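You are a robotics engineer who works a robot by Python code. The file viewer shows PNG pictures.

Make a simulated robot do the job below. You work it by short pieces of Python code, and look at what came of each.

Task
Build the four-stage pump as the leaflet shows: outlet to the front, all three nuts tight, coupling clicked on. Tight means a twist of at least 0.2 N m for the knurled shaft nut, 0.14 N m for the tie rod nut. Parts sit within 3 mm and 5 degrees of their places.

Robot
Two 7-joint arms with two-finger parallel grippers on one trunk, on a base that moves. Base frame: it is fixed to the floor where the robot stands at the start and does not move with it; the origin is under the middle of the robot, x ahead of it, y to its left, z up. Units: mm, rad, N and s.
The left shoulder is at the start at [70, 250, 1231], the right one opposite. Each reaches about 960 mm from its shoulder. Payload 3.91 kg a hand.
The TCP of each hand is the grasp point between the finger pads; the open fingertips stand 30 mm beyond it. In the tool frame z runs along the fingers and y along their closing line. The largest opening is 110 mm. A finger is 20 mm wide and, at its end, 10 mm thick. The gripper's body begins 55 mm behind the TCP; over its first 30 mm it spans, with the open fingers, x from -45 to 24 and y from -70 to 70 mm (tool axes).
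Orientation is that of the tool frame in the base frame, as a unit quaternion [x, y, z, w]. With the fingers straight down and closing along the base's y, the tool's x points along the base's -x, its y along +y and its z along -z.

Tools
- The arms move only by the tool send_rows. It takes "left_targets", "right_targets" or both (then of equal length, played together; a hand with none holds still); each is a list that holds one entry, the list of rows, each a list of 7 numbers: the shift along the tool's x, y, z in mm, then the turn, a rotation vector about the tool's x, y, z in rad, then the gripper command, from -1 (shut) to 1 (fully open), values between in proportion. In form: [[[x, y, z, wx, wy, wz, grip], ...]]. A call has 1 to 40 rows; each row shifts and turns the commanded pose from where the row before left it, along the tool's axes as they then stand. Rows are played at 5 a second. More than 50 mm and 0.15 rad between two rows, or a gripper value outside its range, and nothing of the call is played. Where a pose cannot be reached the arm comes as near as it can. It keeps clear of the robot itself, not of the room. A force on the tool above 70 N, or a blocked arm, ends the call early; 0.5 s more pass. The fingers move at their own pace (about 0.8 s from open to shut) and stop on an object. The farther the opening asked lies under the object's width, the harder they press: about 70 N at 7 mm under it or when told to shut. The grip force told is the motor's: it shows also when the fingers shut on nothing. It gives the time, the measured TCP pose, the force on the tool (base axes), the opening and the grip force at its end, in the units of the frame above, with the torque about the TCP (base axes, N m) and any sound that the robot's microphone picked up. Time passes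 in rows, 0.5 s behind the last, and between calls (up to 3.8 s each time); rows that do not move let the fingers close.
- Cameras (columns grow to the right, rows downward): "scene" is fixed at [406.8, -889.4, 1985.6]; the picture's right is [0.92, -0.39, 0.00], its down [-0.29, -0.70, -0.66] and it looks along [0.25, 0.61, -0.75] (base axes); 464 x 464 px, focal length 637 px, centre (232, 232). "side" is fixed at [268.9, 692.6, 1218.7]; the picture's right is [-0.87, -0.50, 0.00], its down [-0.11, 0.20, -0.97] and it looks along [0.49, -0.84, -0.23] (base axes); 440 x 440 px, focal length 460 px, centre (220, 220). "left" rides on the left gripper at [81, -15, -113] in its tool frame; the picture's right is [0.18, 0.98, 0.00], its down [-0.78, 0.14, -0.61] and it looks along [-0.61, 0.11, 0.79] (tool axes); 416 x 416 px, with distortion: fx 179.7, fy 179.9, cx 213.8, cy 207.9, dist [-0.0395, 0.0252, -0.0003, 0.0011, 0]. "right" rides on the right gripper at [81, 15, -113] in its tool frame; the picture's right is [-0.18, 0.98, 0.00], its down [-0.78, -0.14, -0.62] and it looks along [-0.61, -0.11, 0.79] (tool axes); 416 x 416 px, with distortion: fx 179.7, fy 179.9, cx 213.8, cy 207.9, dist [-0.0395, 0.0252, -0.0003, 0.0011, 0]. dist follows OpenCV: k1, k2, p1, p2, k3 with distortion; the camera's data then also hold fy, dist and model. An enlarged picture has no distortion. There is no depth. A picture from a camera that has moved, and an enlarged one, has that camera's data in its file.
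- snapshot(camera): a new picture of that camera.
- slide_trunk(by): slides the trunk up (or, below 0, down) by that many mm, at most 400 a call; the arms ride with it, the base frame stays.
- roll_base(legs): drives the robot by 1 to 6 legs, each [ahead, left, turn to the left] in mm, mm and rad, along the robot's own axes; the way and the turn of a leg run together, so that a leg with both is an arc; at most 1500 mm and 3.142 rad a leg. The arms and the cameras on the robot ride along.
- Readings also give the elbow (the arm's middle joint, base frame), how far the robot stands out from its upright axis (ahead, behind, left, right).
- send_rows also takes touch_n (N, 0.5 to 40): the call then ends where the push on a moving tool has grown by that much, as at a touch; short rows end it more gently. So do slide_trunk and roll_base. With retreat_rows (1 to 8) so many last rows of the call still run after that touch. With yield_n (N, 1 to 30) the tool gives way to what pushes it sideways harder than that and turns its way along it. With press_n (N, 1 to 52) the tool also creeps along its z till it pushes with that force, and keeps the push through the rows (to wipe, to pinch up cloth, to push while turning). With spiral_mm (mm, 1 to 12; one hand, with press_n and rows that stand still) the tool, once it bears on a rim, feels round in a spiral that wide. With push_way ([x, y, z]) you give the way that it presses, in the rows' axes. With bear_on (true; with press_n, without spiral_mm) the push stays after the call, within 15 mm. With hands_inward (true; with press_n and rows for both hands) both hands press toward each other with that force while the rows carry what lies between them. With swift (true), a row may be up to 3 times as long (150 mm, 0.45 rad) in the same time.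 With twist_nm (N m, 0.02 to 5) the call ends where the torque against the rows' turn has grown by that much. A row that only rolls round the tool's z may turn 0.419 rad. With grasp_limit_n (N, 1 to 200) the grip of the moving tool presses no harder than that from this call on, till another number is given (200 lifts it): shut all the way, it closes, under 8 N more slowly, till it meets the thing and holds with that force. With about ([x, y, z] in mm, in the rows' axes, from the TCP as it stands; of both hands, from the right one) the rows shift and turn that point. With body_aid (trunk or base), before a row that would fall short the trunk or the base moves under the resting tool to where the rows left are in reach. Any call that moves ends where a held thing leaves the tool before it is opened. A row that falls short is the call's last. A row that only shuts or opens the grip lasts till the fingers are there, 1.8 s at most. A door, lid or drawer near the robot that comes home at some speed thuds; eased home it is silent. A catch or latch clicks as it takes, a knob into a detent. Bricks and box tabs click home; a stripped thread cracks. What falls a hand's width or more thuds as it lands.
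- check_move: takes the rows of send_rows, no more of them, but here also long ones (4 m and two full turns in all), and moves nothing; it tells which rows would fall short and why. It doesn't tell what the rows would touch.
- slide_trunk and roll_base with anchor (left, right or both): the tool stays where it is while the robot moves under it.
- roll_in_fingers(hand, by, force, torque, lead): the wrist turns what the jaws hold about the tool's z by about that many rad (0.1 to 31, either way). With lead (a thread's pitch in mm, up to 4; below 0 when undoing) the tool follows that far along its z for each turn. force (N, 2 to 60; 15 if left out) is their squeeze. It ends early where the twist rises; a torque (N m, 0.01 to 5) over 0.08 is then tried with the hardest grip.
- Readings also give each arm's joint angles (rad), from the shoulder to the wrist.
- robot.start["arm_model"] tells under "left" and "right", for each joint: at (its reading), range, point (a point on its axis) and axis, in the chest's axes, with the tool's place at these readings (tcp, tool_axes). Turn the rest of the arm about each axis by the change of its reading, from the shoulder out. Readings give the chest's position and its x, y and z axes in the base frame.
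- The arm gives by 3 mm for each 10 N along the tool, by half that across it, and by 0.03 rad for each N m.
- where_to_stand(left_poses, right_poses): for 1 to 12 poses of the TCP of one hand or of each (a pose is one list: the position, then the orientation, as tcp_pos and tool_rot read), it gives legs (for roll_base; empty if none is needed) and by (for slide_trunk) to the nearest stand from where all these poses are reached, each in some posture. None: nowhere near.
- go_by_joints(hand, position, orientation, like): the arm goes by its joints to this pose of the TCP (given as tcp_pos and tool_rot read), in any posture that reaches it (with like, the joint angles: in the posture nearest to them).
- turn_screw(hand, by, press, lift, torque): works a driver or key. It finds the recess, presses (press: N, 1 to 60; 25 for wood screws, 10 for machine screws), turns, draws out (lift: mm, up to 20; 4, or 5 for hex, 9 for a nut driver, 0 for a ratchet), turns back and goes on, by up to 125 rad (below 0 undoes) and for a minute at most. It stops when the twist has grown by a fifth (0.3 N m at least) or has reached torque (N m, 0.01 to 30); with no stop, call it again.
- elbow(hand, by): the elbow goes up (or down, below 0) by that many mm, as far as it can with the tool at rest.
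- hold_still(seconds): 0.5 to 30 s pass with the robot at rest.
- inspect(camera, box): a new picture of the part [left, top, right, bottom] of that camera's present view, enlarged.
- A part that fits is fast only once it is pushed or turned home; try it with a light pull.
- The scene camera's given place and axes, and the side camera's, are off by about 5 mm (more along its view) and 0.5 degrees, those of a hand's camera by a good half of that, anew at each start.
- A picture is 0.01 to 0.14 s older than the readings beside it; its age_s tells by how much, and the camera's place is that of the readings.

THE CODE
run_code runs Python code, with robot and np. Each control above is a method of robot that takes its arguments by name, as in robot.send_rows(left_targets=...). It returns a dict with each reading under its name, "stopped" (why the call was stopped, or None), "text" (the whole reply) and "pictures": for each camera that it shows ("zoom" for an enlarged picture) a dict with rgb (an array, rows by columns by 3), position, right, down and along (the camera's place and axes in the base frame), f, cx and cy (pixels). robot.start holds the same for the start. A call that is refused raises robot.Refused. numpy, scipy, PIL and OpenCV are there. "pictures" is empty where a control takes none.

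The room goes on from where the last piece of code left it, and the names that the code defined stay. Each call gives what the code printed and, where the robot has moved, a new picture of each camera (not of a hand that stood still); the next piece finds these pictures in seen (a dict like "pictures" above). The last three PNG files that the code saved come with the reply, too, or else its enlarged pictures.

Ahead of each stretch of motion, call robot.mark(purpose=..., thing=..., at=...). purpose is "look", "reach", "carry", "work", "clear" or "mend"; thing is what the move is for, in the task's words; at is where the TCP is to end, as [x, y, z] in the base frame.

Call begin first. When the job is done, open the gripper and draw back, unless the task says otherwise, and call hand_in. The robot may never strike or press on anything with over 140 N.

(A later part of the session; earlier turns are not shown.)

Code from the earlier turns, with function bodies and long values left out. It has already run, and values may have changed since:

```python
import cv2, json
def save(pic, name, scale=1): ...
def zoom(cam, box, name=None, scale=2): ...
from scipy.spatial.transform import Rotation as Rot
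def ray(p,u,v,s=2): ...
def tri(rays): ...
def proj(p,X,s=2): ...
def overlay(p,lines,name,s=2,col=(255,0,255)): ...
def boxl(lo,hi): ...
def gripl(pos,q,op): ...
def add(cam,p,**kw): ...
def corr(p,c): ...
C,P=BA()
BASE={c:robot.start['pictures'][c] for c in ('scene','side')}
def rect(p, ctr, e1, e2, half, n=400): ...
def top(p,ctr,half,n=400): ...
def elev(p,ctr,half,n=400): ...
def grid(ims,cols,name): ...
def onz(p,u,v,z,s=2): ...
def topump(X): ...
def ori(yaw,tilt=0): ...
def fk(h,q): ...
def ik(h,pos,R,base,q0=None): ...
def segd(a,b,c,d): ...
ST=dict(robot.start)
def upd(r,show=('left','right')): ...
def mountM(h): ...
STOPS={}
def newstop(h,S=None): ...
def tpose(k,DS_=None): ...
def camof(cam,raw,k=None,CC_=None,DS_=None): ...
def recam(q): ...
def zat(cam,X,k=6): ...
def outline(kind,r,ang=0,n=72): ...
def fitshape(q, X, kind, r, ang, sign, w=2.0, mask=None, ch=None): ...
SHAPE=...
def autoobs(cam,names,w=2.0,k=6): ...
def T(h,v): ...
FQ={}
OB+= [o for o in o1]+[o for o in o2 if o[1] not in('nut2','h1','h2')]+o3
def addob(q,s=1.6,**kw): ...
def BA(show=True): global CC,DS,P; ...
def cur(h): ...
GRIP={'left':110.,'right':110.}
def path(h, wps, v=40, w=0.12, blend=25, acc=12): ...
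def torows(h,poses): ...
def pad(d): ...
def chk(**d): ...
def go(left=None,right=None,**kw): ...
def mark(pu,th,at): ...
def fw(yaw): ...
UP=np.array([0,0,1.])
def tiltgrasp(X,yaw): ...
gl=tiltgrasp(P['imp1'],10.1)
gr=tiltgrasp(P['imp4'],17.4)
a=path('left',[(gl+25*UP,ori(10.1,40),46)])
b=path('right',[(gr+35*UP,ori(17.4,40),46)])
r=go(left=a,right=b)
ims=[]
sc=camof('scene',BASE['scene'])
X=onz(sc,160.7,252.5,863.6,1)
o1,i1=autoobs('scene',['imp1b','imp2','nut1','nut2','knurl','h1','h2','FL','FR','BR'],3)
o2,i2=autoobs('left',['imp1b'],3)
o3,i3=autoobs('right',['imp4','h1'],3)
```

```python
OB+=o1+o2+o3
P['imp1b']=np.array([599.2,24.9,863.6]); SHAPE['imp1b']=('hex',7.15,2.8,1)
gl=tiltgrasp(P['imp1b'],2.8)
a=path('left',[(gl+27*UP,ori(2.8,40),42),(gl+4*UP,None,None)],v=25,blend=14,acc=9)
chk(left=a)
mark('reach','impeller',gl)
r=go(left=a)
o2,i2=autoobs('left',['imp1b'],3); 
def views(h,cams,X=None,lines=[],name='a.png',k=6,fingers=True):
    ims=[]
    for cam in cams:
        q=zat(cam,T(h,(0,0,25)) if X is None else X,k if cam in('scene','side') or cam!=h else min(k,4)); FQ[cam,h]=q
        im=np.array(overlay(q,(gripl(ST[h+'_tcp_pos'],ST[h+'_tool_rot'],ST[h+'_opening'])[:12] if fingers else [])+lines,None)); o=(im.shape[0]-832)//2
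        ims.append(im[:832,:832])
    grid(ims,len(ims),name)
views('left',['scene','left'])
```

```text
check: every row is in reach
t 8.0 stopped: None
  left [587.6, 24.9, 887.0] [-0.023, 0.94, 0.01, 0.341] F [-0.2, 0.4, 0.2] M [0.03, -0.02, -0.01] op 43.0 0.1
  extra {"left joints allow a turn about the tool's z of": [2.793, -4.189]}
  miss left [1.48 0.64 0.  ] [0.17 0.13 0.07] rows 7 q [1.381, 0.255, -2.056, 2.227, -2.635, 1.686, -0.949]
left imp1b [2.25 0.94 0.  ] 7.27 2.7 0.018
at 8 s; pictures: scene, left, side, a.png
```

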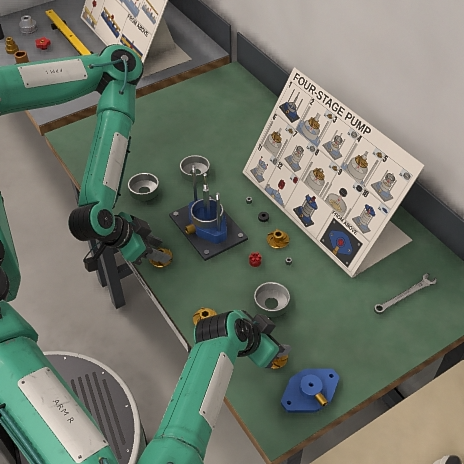

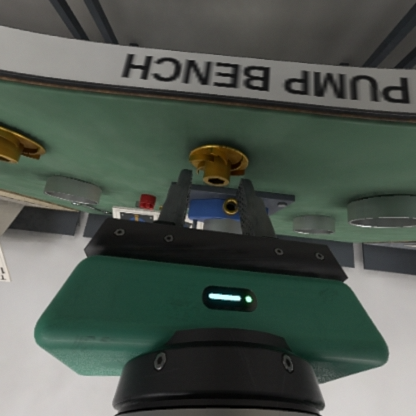

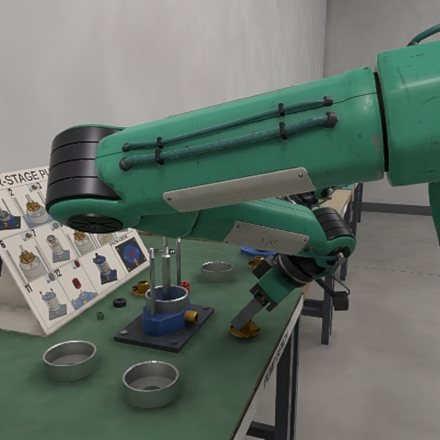

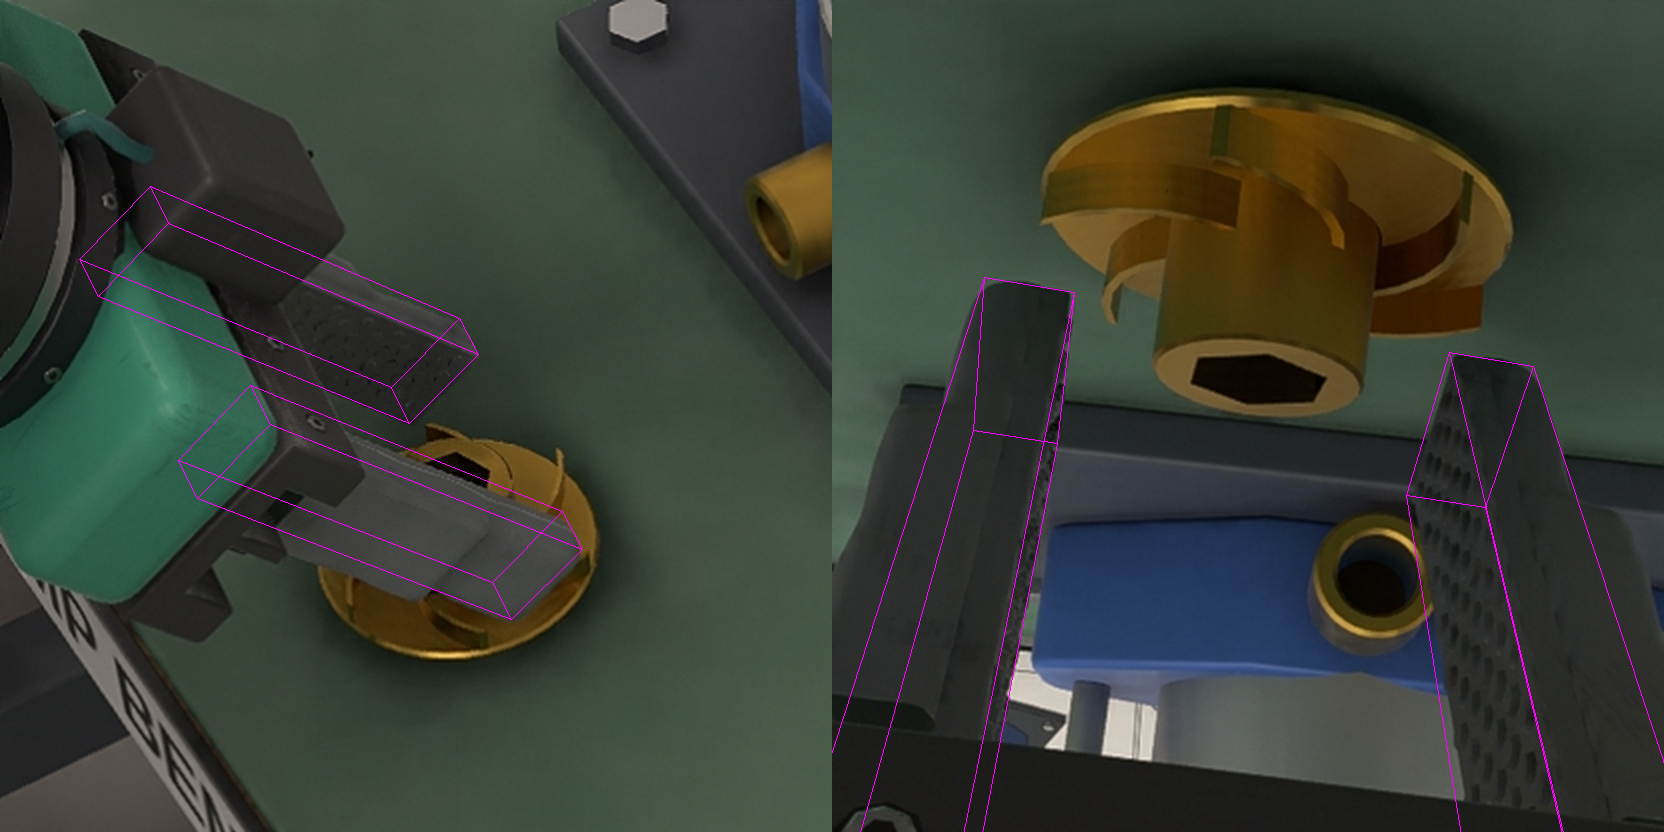

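```python
EST={h:(np.array(ST[h+'_tcp_pos'],float),Rot.from_quat(ST[h+'_tool_rot'])) for h in('left','right')}
def cur(h): return EST[h][0].copy(),EST[h][1]
def meas(h): return np.array(ST[h+'_tcp_pos'],float),Rot.from_quat(ST[h+'_tool_rot'])
def upd(r,show=('left','right')):
    ST.update({k:v for k,v in r.items() if k not in('pictures',)})
    print('t',r.get('t'),'stopped:',r['stopped'])
    for h in show: print(' ',h,ST[h+'_tcp_pos'],'F',ST[h+'_ft_force'],'M',ST[h+'_moment'],'op',ST[h+'_opening'],ST[h+'_grasp_force'])
    extra={k:v for k,v in r.items() if k not in robot.start and 'allow a turn' not in k}
    if extra: print('  extra',extra)
    return r
def go(left=None,right=None,gain=.3,**kw):
    d=pad({h:v for h,v in(('left',left),('right',right)) if v})
    r=robot.send_rows(**{h+'_targets':[torows(h,v)] for h,v in d.items()},**kw); upd(r,list(d))
    for h,v in d.items():
        GRIP[h]=v[-1][2]; p,R=meas(h); e=p-v[-1][0]; w=(R*v[-1][1].inv()).as_rotvec()
        print('  miss',h,e.round(2),np.degrees(w).round(2),'rows',len(v),'q',ST[h+'_joint angles'])
        g=1 if (r['stopped'] or np.linalg.norm(e)>3.5 or 'press_n' in kw or 'yield_n' in kw) else gain; gw=1 if np.linalg.norm(w)>.02 else gain
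        EST[h]=(v[-1][0]+g*e,Rot.from_rotvec(gw*w)*v[-1][1])
    return r
def still(h,g,n=1,at=None):
    p,R=cur(h) if at is None else at[:2]; return [(p,R,g)]*n
OB+=o2
p,R=cur('left'); p1=p+[-.7,.1,-3.6]
a=[(p1,R,36)]+still('left',0,1,(p1,R))
r=go(left=a,grasp_limit_n=45)
o2,i2=autoobs('left',['imp1b'],3)
views('left',['side','left'],fingers=False)
```

```text
t 9.3 stopped: None
  left [585.9, 24.5, 882.9] F [0.0, 0.8, -0.5] M [0.03, 0.01, 0.02] op 21.5 40.3
  miss left [-1.  -0.5 -0.5] [-0.07 -0.   -0.15] rows 2 q [1.377, 0.251, -2.061, 2.225, -2.641, 1.688, -0.946]
left imp1b [-1.97  0.23  0.  ] 7.12 3.2 0.034
at 9 s; pictures: scene, left, side, a.png
```

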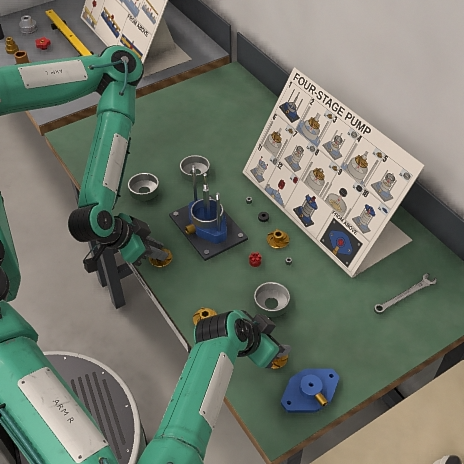

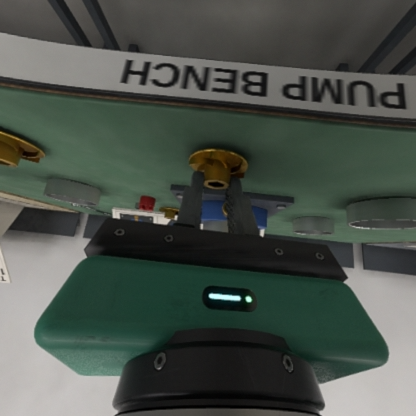

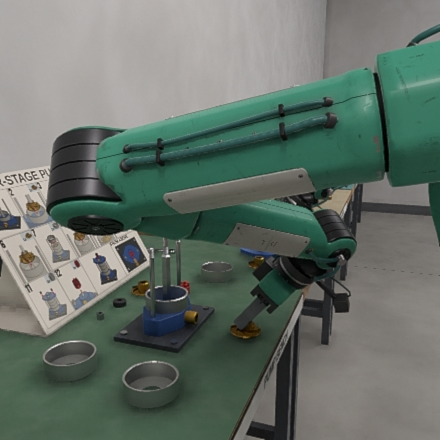

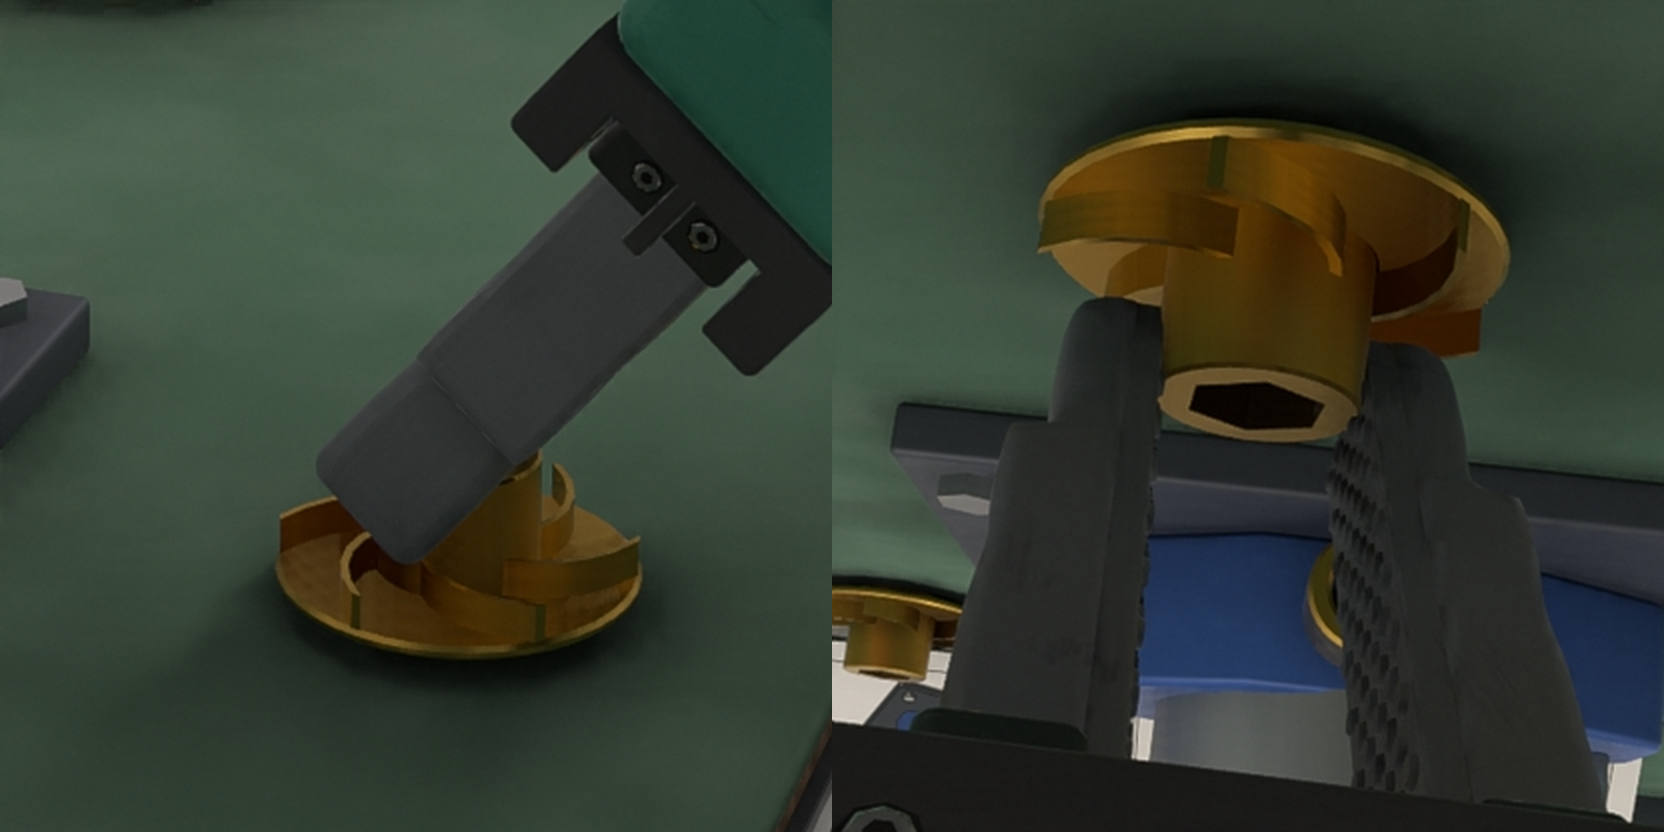

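```python
def Rz(a): return Rot.from_euler('z',a,degrees=True)
HELD={}
def sethold(h,X,Ro):
    p,R=cur(h); HELD[h]=(R.inv().apply(np.array(X)-p),R.inv()*Ro); print('held',HELD[h][0].round(2))
def tcpfor(h,X,yaw):
    v,Q=HELD[h]; R=Rz(yaw)*Q.inv(); return np.array(X)-R.apply(v),R
def objnow(h):
    p,R=cur(h); v,Q=HELD[h]; return p+R.apply(v),R*Q
SH=P['shaft'][:2].copy(); PY=10.1
sethold('left',P['imp1b'],Rz(2.8))
ref=FQ['left','left']
p,R=cur('left'); pt,Rt=tcpfor('left',[*SH,1048],PY)
a=path('left',[(p+[0,0,45],None,0),([640,45,pt[2]+12],Rt,0),(pt+[0,0,12],None,0),(pt,None,0)],v=32,blend=45,acc=10)
chk(left=a); mark('carry','impeller',pt)
r=go(left=a)
def circ(X,r,R=None,n=48):
    a=np.linspace(0,2*np.pi,n+1); v=np.c_[r*np.cos(a),r*np.sin(a),0*a]; return (v if R is None else R.apply(v))+np.array(X)
def impl(X,R): return [circ(X,12,R),circ(X,8.27,R,6),circ(X+R.apply([0,0,-20]),27,R)]
def shaftl(): return [circ(P['shaft'],3),circ(P['rodL'],2.7),circ(P['rodR'],2.7),circ([*SH,971.5],8.1,Rz(PY),6)]
views('left',['scene','side'],[*SH,1025],impl(*objnow('left'))+shaftl(),fingers=False)
views('left',['left'],[*SH,1025],impl(*objnow('left'))+shaftl(),'b.png',fingers=False)
```

```text
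held [ 2.94 -0.62 23.15]
check: every row is in reach
t 12.5 stopped: None
  left [721.0, 68.9, 1067.5] F [0.8, -0.1, 0.0] M [0.0, 0.0, -0.02] op 21.4 39.9
  miss left [ 0.2  -1.03 -0.15] [-0.18  0.03  0.37] rows 13 q [1.719, 0.469, -1.775, 2.128, -2.201, 1.587, -1.258]
at 13 s; pictures: scene, left, side, a.png, b.png
```

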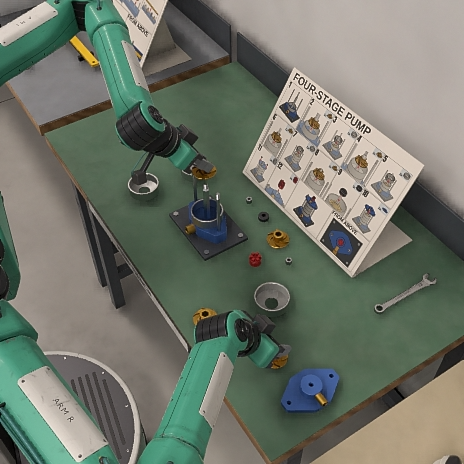

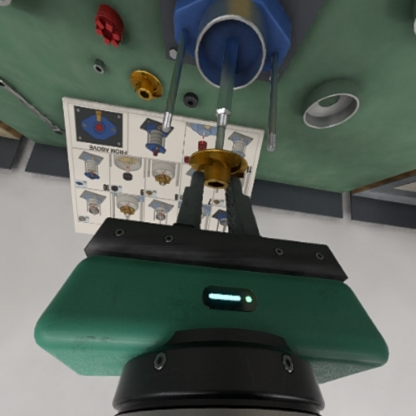

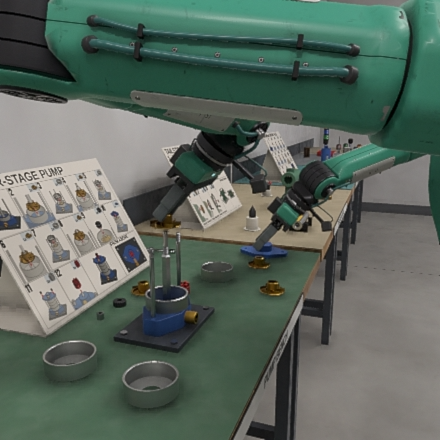

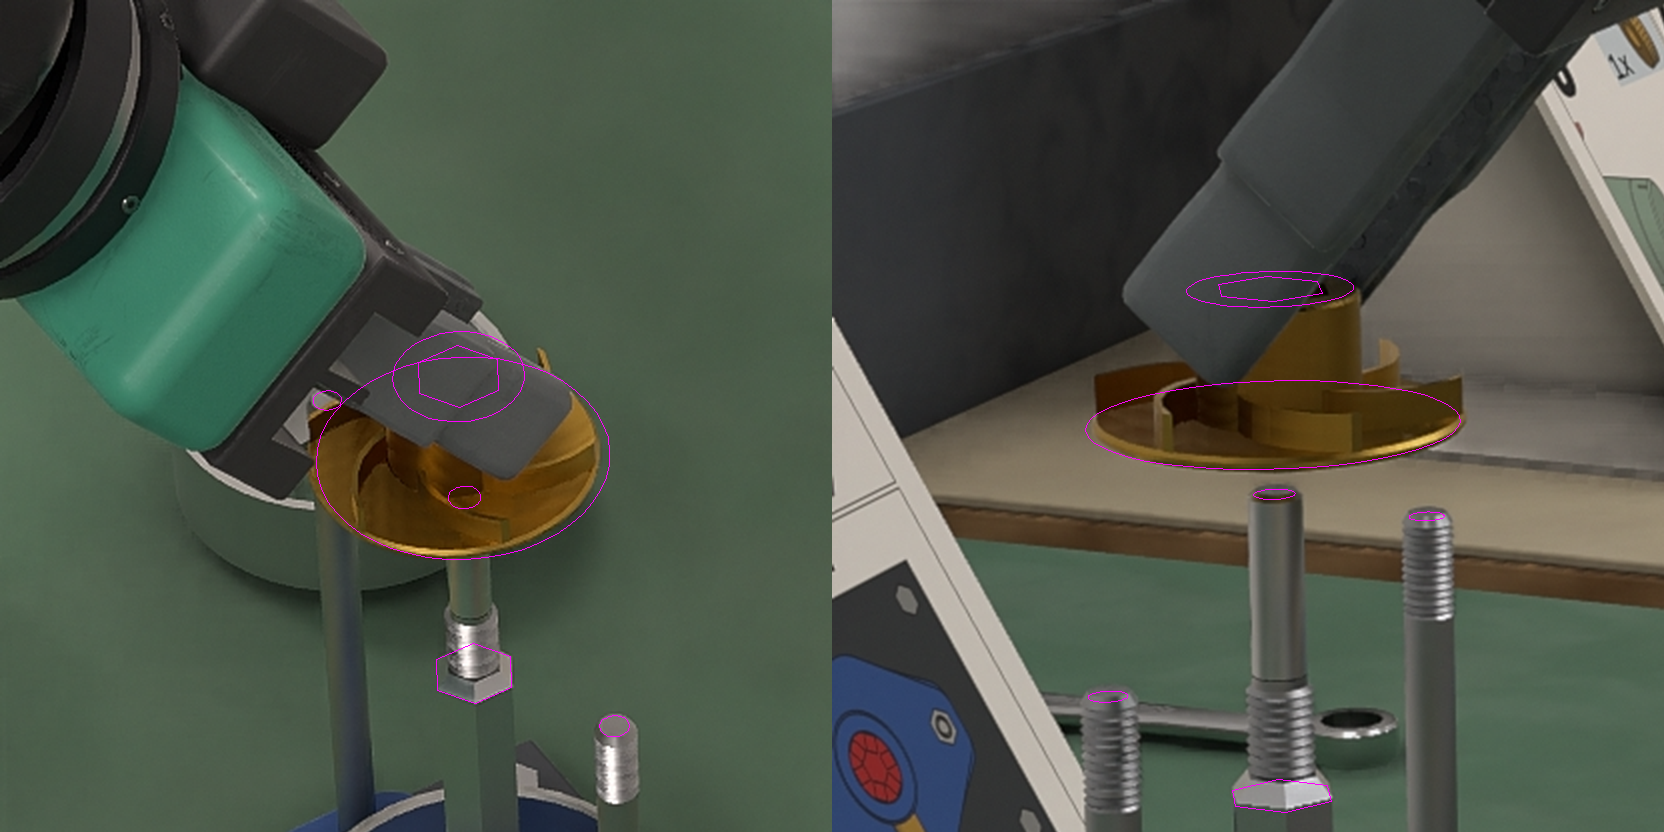

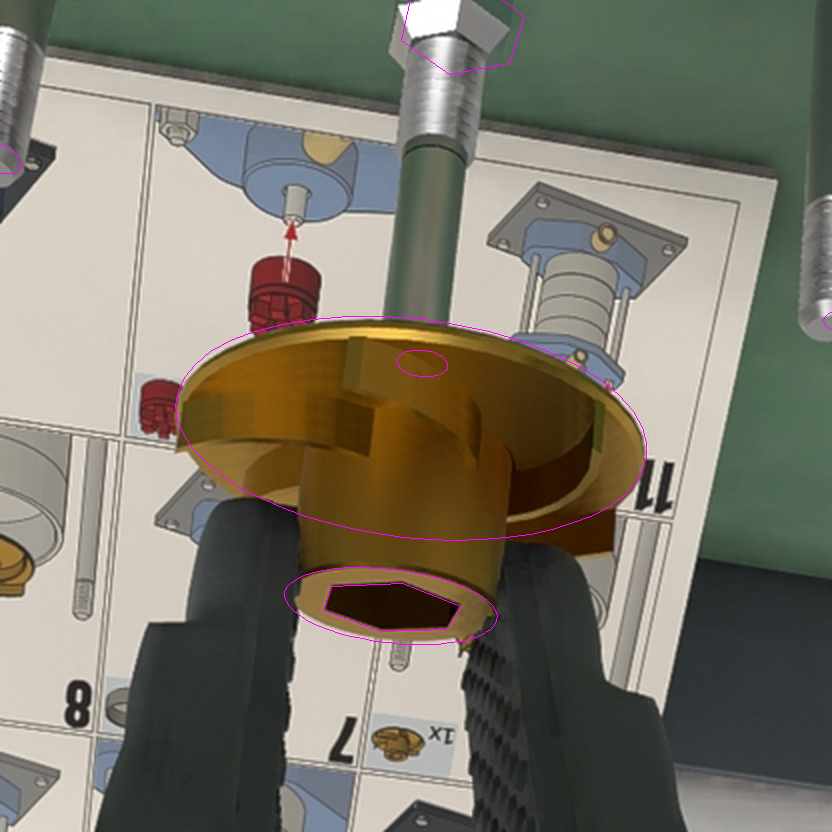

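```python
def line(h,d,step,g=None,start=None,R1=None):
    p,R=cur(h) if start is None else start[:2]; d=np.array(d,float); n=max(1,int(np.ceil(np.linalg.norm(d)/step-1e-6)))
    w=np.zeros(3) if R1 is None else (R.inv()*R1).as_rotvec()
    return [(p+d*(i+1)/n,R*Rot.from_rotvec(w*(i+1)/n),GRIP[h] if g is None else g) for i in range(n)]
a=line('left',[1.1,-1.2,-4],5); a+=line('left',[0,0,-70],5,start=a[-1])
mark('carry','impeller',cur('left')[0]+[1.1,-1.2,-146])
r=go(left=a,touch_n=5)
print(objnow('left')[0])
views('left',['scene','side'],objnow('left')[0]-[0,0,10],impl(*objnow('left'))+shaftl(),fingers=False)
```

```text
t 16.0 stopped: None
  left [721.8, 69.3, 993.1] F [0.2, 1.0, -0.4] M [0.05, -0.05, 0.02] op 21.4 39.8
  miss left [-0.16  0.88 -0.5 ] [-0.01 -0.07  0.29] rows 15 q [1.606, 0.443, -1.871, 2.093, -2.358, 1.539, -1.197]
[734.4039  70.3575 973.8046]
at 16 s; pictures: scene, left, side, a.png
```

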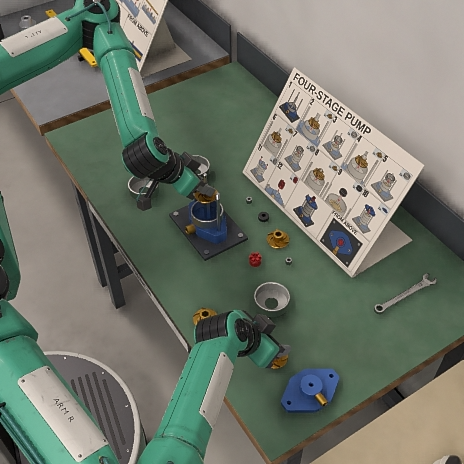

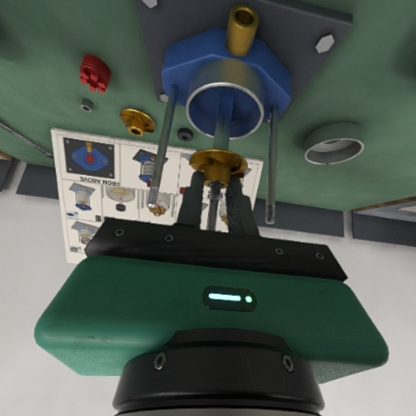

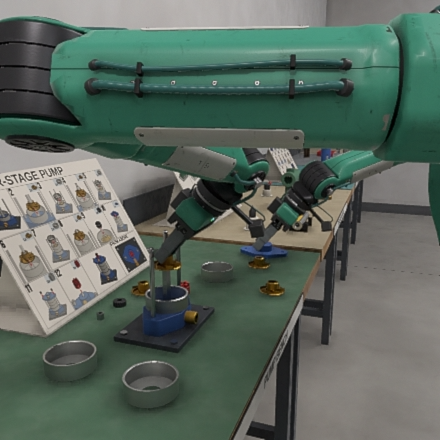

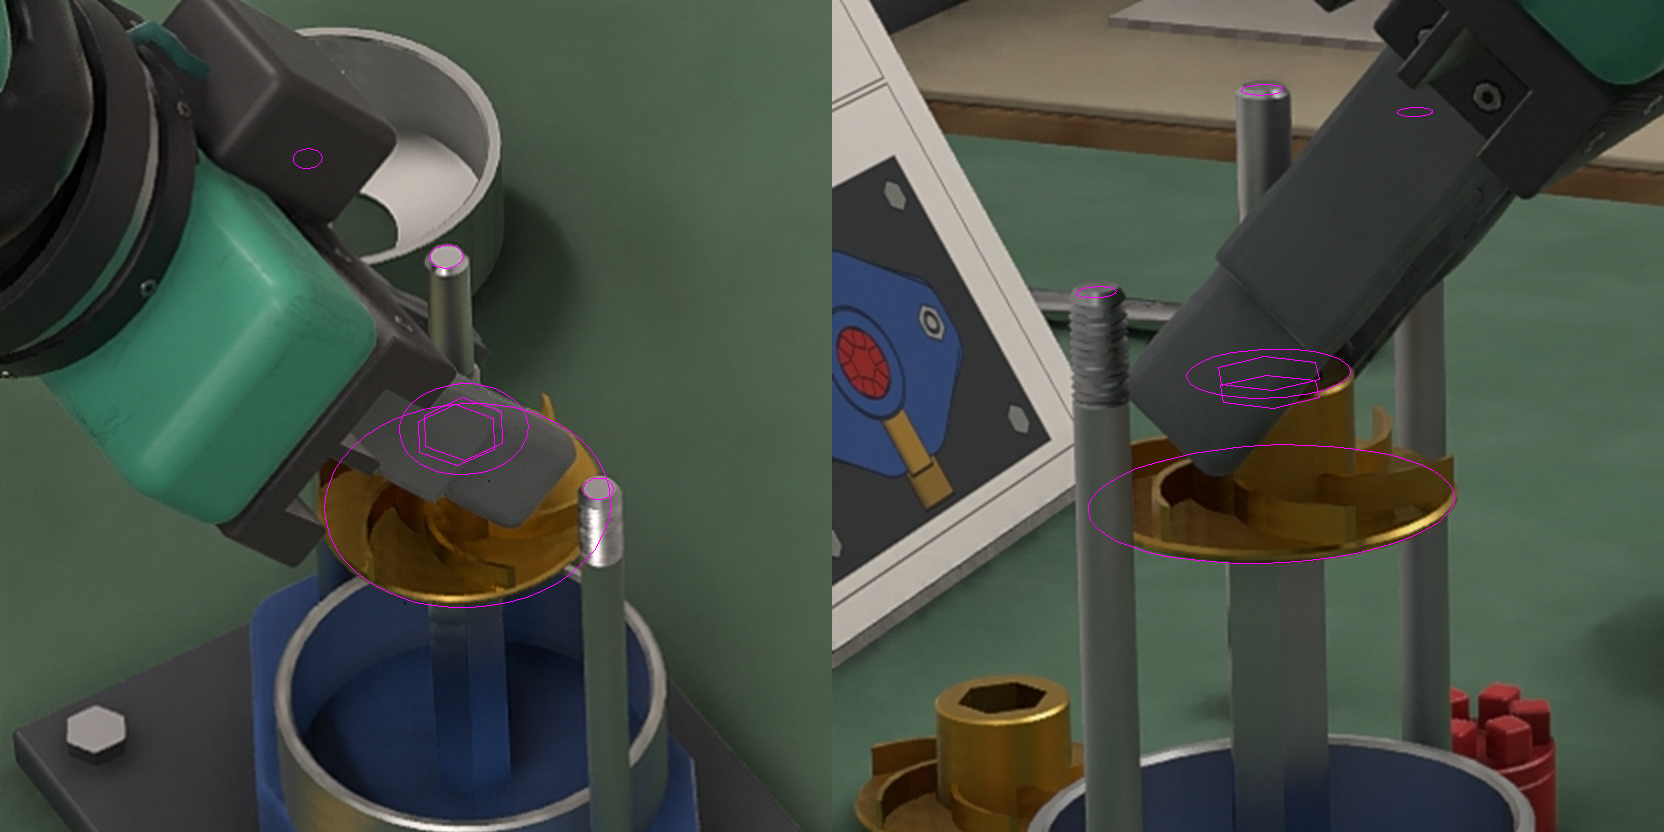

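```python
a=line('left',[0,.2,-67],5); a+=line('left',[0,0,-9],1.5,start=a[-1])
r=go(left=a,touch_n=5)
print(objnow('left')[0])
views('left',['scene','side'],[*SH,950],impl(*objnow('left')),fingers=False,k=4)
```

```text
t 20.3 stopped: stopped in row 19 (left hand): the force on the tool changed by as much as was asked; the commanded pose now lies on the row's line, as far along as the tool got
  left [722.1, 69.1, 921.5] F [-0.4, 1.0, 0.0] M [0.08, 0.0, -0.01] op 21.4 39.9
  extra {'stopped in row 19 (left hand)': "the force on the tool changed by as much as was asked; the commanded pose now lies on the row's line, as far along as the tool got"}
  miss left [0.19 0.22 4.05] [ 0.1  -0.04  0.24] rows 20 q [1.496, 0.417, -1.953, 2.026, -2.494, 1.485, -1.148]
[734.5923  70.8004 901.8548]
at 20 s; pictures: scene, left, side, a.png
```

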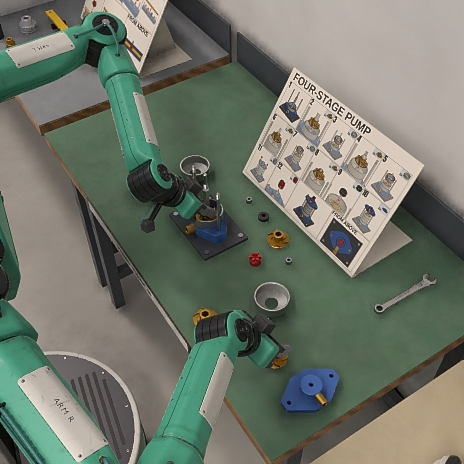

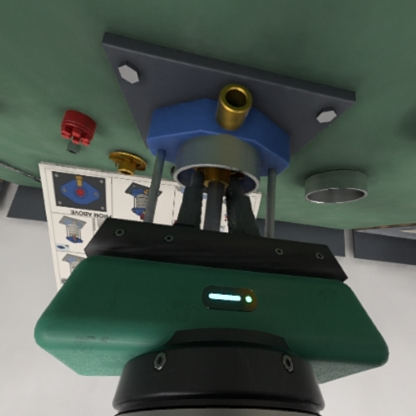

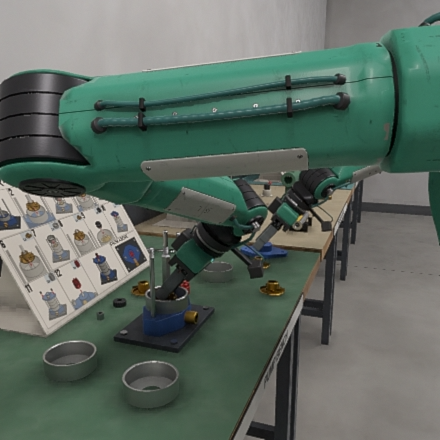

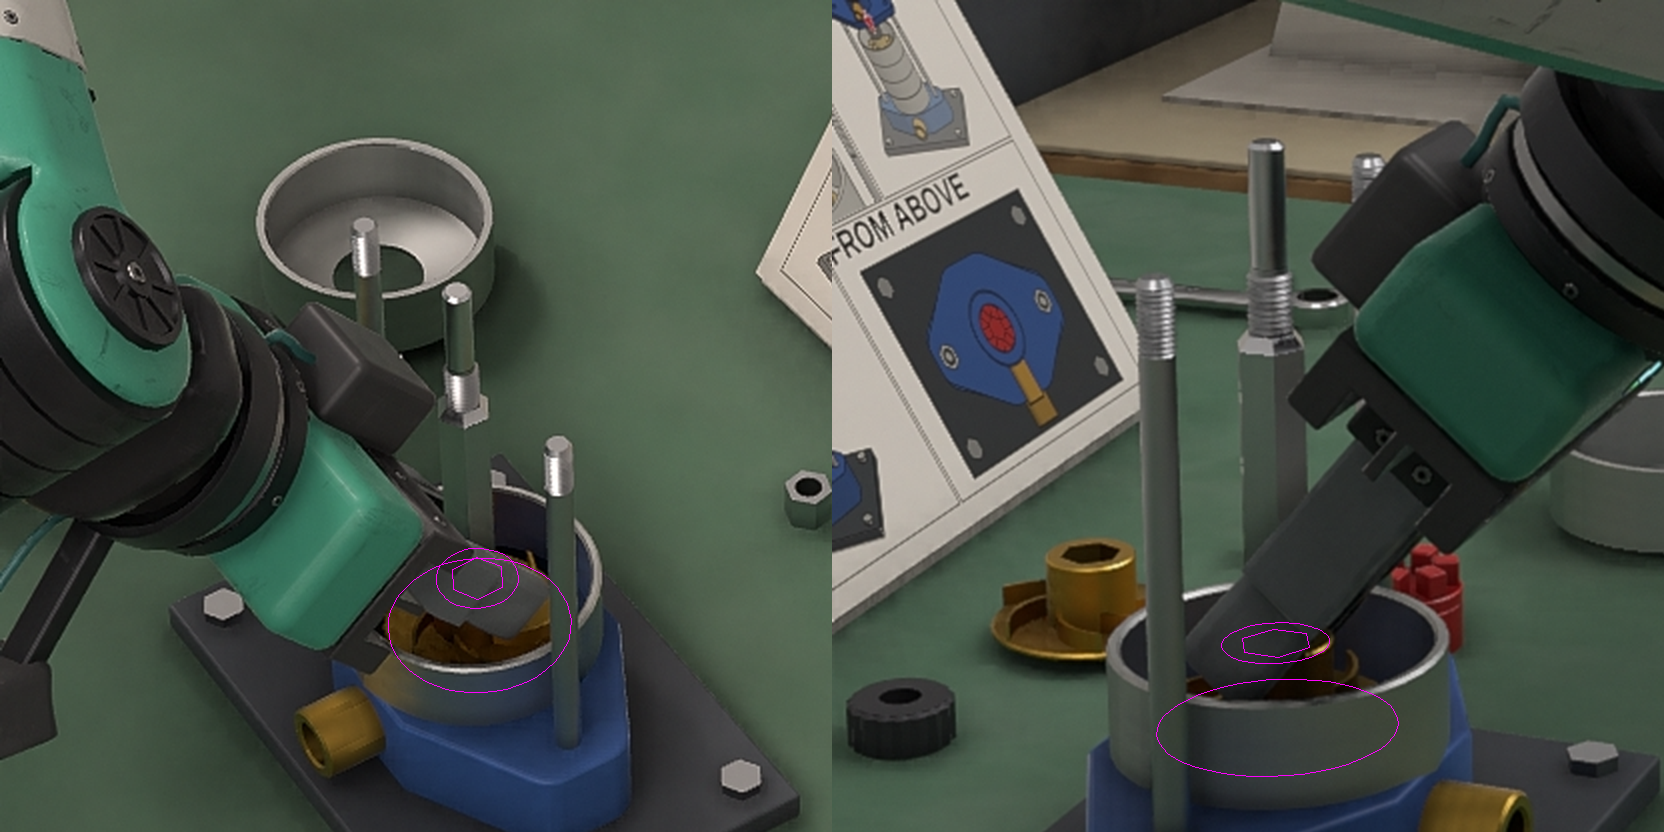

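```python
RP=Rz(PY)
def fromp(X): return RP.apply(X)+[*SH,0]
def cyl(c,r,z0,z1,n=16): return np.vstack([circ([c[0],c[1],z],r,None,n) for z in np.linspace(z0,z1,max(2,int((z1-z0)/4)))])
Xl=onz(sc,293,67,1050,1); ZT=839.3
sd_=camof('side',BASE['side']); LT=tri([ray(sc,423,165,1),ray(sd_,96,158,1)])[0]; print('leaflet top right',RP.inv().apply(LT-[*SH,0]))
ltp=RP.inv().apply(LT-[*SH,0])
OBST={'shaft':np.vstack([cyl(SH,8.1,900,972,8),cyl(SH,5,972,989,8),cyl(SH,4,989,1017.5,8)]),'rodL':cyl(P['rodL'],4,876,1001.4,8),'rodR':cyl(P['rodR'],4,876,1001.4,8),'stack':cyl(SH,37,876,902.5,48),
 'leaflet':np.array([fromp(np.array([176+19*u,114-417*u,ZT])+v*(ltp-[195,-303,ZT])) for u in np.linspace(0,1,40) for v in np.linspace(0,1,25)]),
 'coup':cyl(P['coup'],14,850,864),'head':cyl(P['head'],22,850,873),'knurl':cyl(P['knurl'],13,845,852),'nut1':cyl(P['nut1'],7.5,845,852),'nut2':cyl(P['nut2'],7.5,845,852)}
for n in('bowlA','bowlB','bowlC'): OBST[n]=cyl(P[n],38,860,867.2,48)
for n in('imp2','imp3','imp4'): OBST[n]=np.vstack([cyl(P[n],12,853,863.6),cyl(P[n],27,850,852,24)])
def clear(poses,skip=(),lim=20):
    out={}
    for i,(p,R,g) in enumerate(poses):
        h=max(g,12)/2
        B=[((-10,h,3),(10,h+10,30)),((-10,-h-10,3),(10,-h,30)),((-12,h,-55),(12,h+15,3)),((-12,-h-15,-55),(12,-h,3)),((-26,-70,-108),(26,70,-55)),((-45,-22,-100),(0,22,-55)),((-45,-45,-230),(45,45,-108)),((60,-40,-150),(110,40,-95))]
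        for n,pts in OBST.items():
            if n in skip: continue
            v=R.inv().apply(pts-p); d=min(np.linalg.norm(np.maximum(0,np.maximum(np.array(lo)-v,v-np.array(hi))),axis=1).min() for lo,hi in B)
            if d<out.get(n,(lim,))[0]: out[n]=(round(float(d),1),i)
    print('clearance',out); return min([v[0] for v in out.values()]+[lim])
def chain(h,first,wps,**kw):
    keep=(EST[h],GRIP[h]); EST[h]=(np.array(first[-1][0]),first[-1][1]); GRIP[h]=first[-1][2]
    out=first+path(h,wps,**kw); EST[h],GRIP[h]=keep; return out
p,R=cur('left'); gA=P['bowlA']+[0,0,23.5]
a=chain('left',still('left',35),[(p+R.apply([0,0,-75]),None,35),([632,215,965],ori(-25,0),94),(gA+[0,0,40],None,94),(gA+[0,0,12],None,94)],v=32,w=.13,blend=30,acc=11)
c=clear(a); t=chk(left=a)
if c>3 and t.startswith('every'):
    mark('clear','impeller',a[4][0]); 
    r=go(left=a[:1])
    mark('reach','stage bowl',gA)
    r=go(left=a[1:])
    for n in('bowlA','bowlB','bowlC'): SHAPE[n]=('circ',38,0,-1)
    o,i=autoobs('left',['bowlA'],3,3); o2,i2=autoobs('scene',['bowlA'],3); 
    P['s1']=np.array([*SH,901.5]); SHAPE['s1']=('circ',11.8,0,-1)
    views('left',['scene','side'],[*SH,900],impl(P['s1'],RP),fingers=False)
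    views('left',['left'],P['bowlA'],[circ(P['bowlA'],38)],'b.png',k=2.5)
```

```text
leaflet top right [ 338.6354 -298.3251 1104.7822]
clearance {'shaft': (8.1, 0), 'rodL': (15.9, 0), 'rodR': (15.0, 0), 'stack': (5.7, 0), 'bowlA': (10.5, 15)}
check: every row is in reach
t 21.0 stopped: None
  left [721.6, 68.6, 922.6] F [-0.1, 0.1, -0.3] M [0.02, -0.02, 0.03] op 35.3 0.1
  extra {'left_mean force': [0.19, 0.72, -0.15], 'right_mean force': [-0.13, 0.48, 0.26]}
  miss left [-0.5 -0.5  1.1] [-0.02  0.22  0.02] rows 1 q [1.497, 0.419, -1.953, 2.028, -2.492, 1.485, -1.148]
t 25.0 stopped: None
  left [629.8, 249.2, 903.0] F [0.4, 0.4, 0.6] M [0.01, 0.0, 0.02] op 93.3 0.1
  miss left [-0.2  -1.25  0.42] [-0.41 -0.26 -0.07] rows 15 q [1.6, 0.958, -2.009, 2.129, -1.789, 1.208, -2.37]
left bowlA [-0.64 -0.82  0.  ] 37.72 0.0 0.045
scene bowlA [-0.04  0.5   0.  ] 37.93 0.0 0.067
at 25 s; pictures: scene, left, side, a.png, b.png
```

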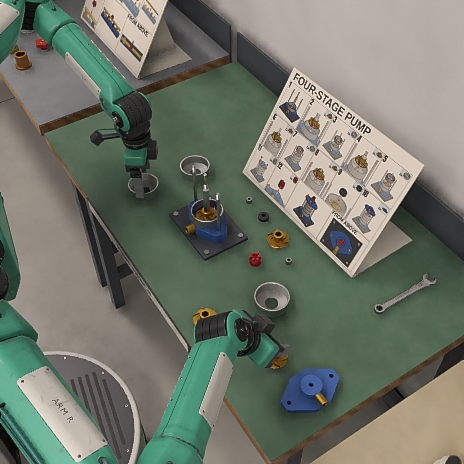

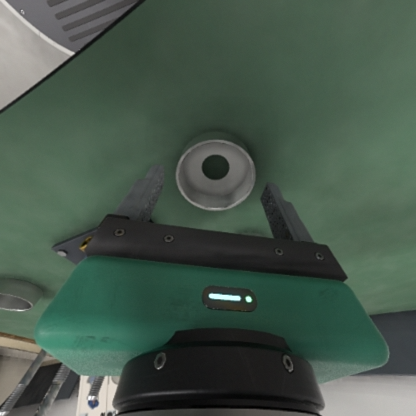

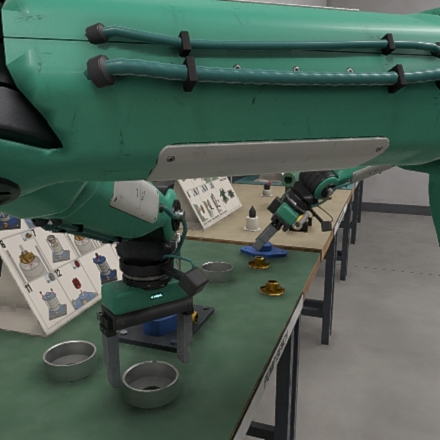

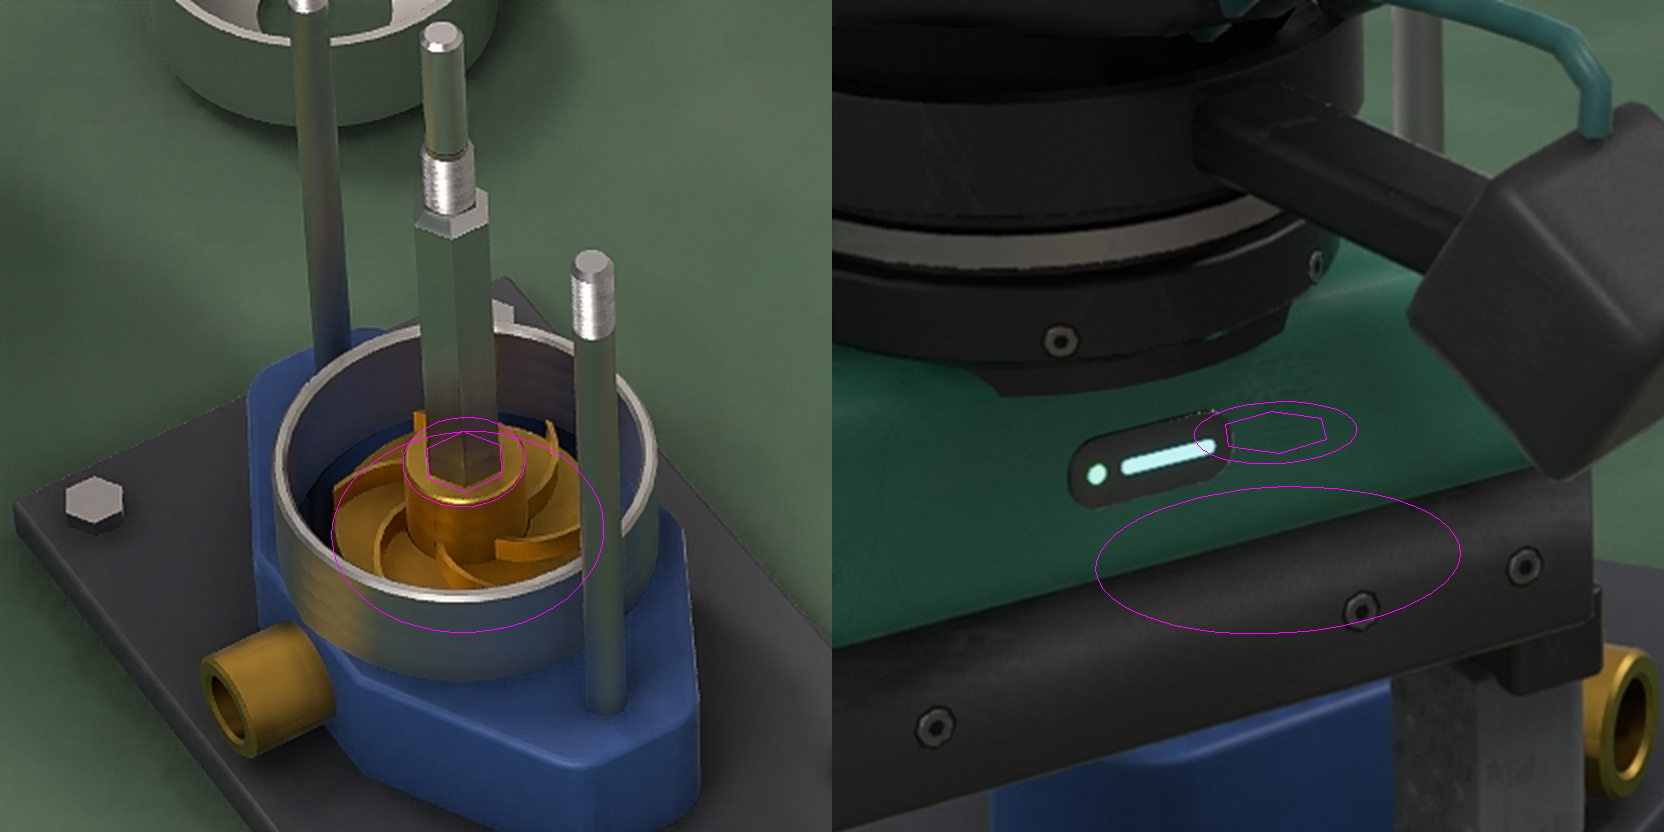

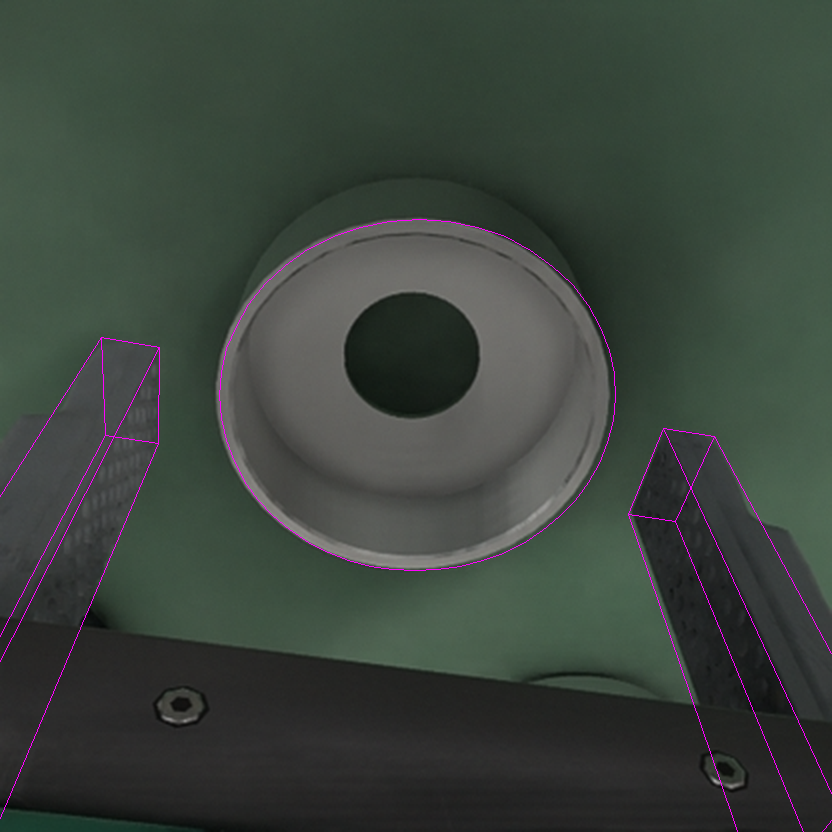

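```python
def newstop(h,S=None):
    k=(h,ST['t']); p,R=cur(h); STOPS[k]=(h,p,R,ST[h+'_opening']); return k
def T(h,v): p,R=cur(h); return p+R.apply(v)
def views(h,cams,X=None,lines=[],name='a.png',k=6,fingers=False,kh=4):
    ims=[]; p,R=cur(h)
    for cam in cams:
        q=zat(cam,T(h,(0,0,25)) if X is None else X,kh if cam==h else k); FQ[cam,h]=q
        im=np.array(overlay(q,(gripl(p,R.as_quat(),ST[h+'_opening'])[:12] if fingers else [])+lines,None)); o=(im.shape[0]-832)//2
        ims.append(cv2.resize(im[o:o+832,o:o+832],(640,640),interpolation=cv2.INTER_AREA))
    grid(ims,len(ims),name)
a=line('left',[-.3,.3,-12.4],6.5,g=90,R1=ori(-25)); a+=still('left',0,1,a[-1])
r=go(left=a,grasp_limit_n=40)
q=zat('left',P['bowlA'],2.5); f=fitshape(q,P['bowlA'],'circ',38,0,-1); print(f[:4])
sethold('left',f[0],Rz(-25))
if 72<ST['left_opening']<77:
    p,R=cur('left'); pt,Rt=tcpfor('left',[*SH,1052],-25); del OBST['bowlA']
    a=path('left',[(p+[0,0,50],None,0),([655,190,pt[2]+10],Rt,0),(pt+[0,0,10],None,0),(pt,None,0)],v=34,blend=45,acc=10)
    t=chk(left=a); mark('carry','stage bowl',pt)
    if t.startswith('every'):
        r=go(left=a)
        X,Ro=objnow('left'); q=zat('left',X,2.5); f=fitshape(q,X,'circ',38,0,-1); print(X,f[:4])
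        def bowll(X,R): return [circ(X,38,R),circ(X+R.apply([0,0,-25]),38,R),circ(X+R.apply([0,0,-25]),16,R)]
        views('left',['scene','side','left'],[*SH,1035],bowll(X,Ro)+shaftl(),kh=3)
```

```text
t 26.9 stopped: None
  left [629.5, 250.5, 891.1] F [-0.8, -0.1, -0.6] M [0.01, 0.0, -0.01] op 75.4 41.5
  miss left [-0.14  0.13  0.8 ] [-0.09  0.14  0.04] rows 3 q [1.576, 0.951, -2.016, 2.114, -1.81, 1.192, -2.37]
(array([629.2402, 250.7476, 867.0758]), np.float64(37.710782649743074), np.float64(0.0), 0.03454862384322639)
held [ 0.45  0.17 23.47]
check: every row is in reach
t 30.8 stopped: None
  left [732.9, 70.0, 1075.8] F [0.5, -0.3, -2.6] M [0.02, 0.0, 0.03] op 75.4 40.9
  miss left [-0.75 -1.24  0.33] [-0.11 -0.13  0.03] rows 14 q [1.803, 0.475, -1.775, 1.763, -1.386, 1.436, -2.325]
[ 733.0854   71.1918 1052.0997] (array([ 733.1096,   71.1432, 1052.0997]), np.float64(37.69601887394314), np.float64(0.0), 0.05403795137874898)
at 31 s; pictures: scene, left, side, a.png
```

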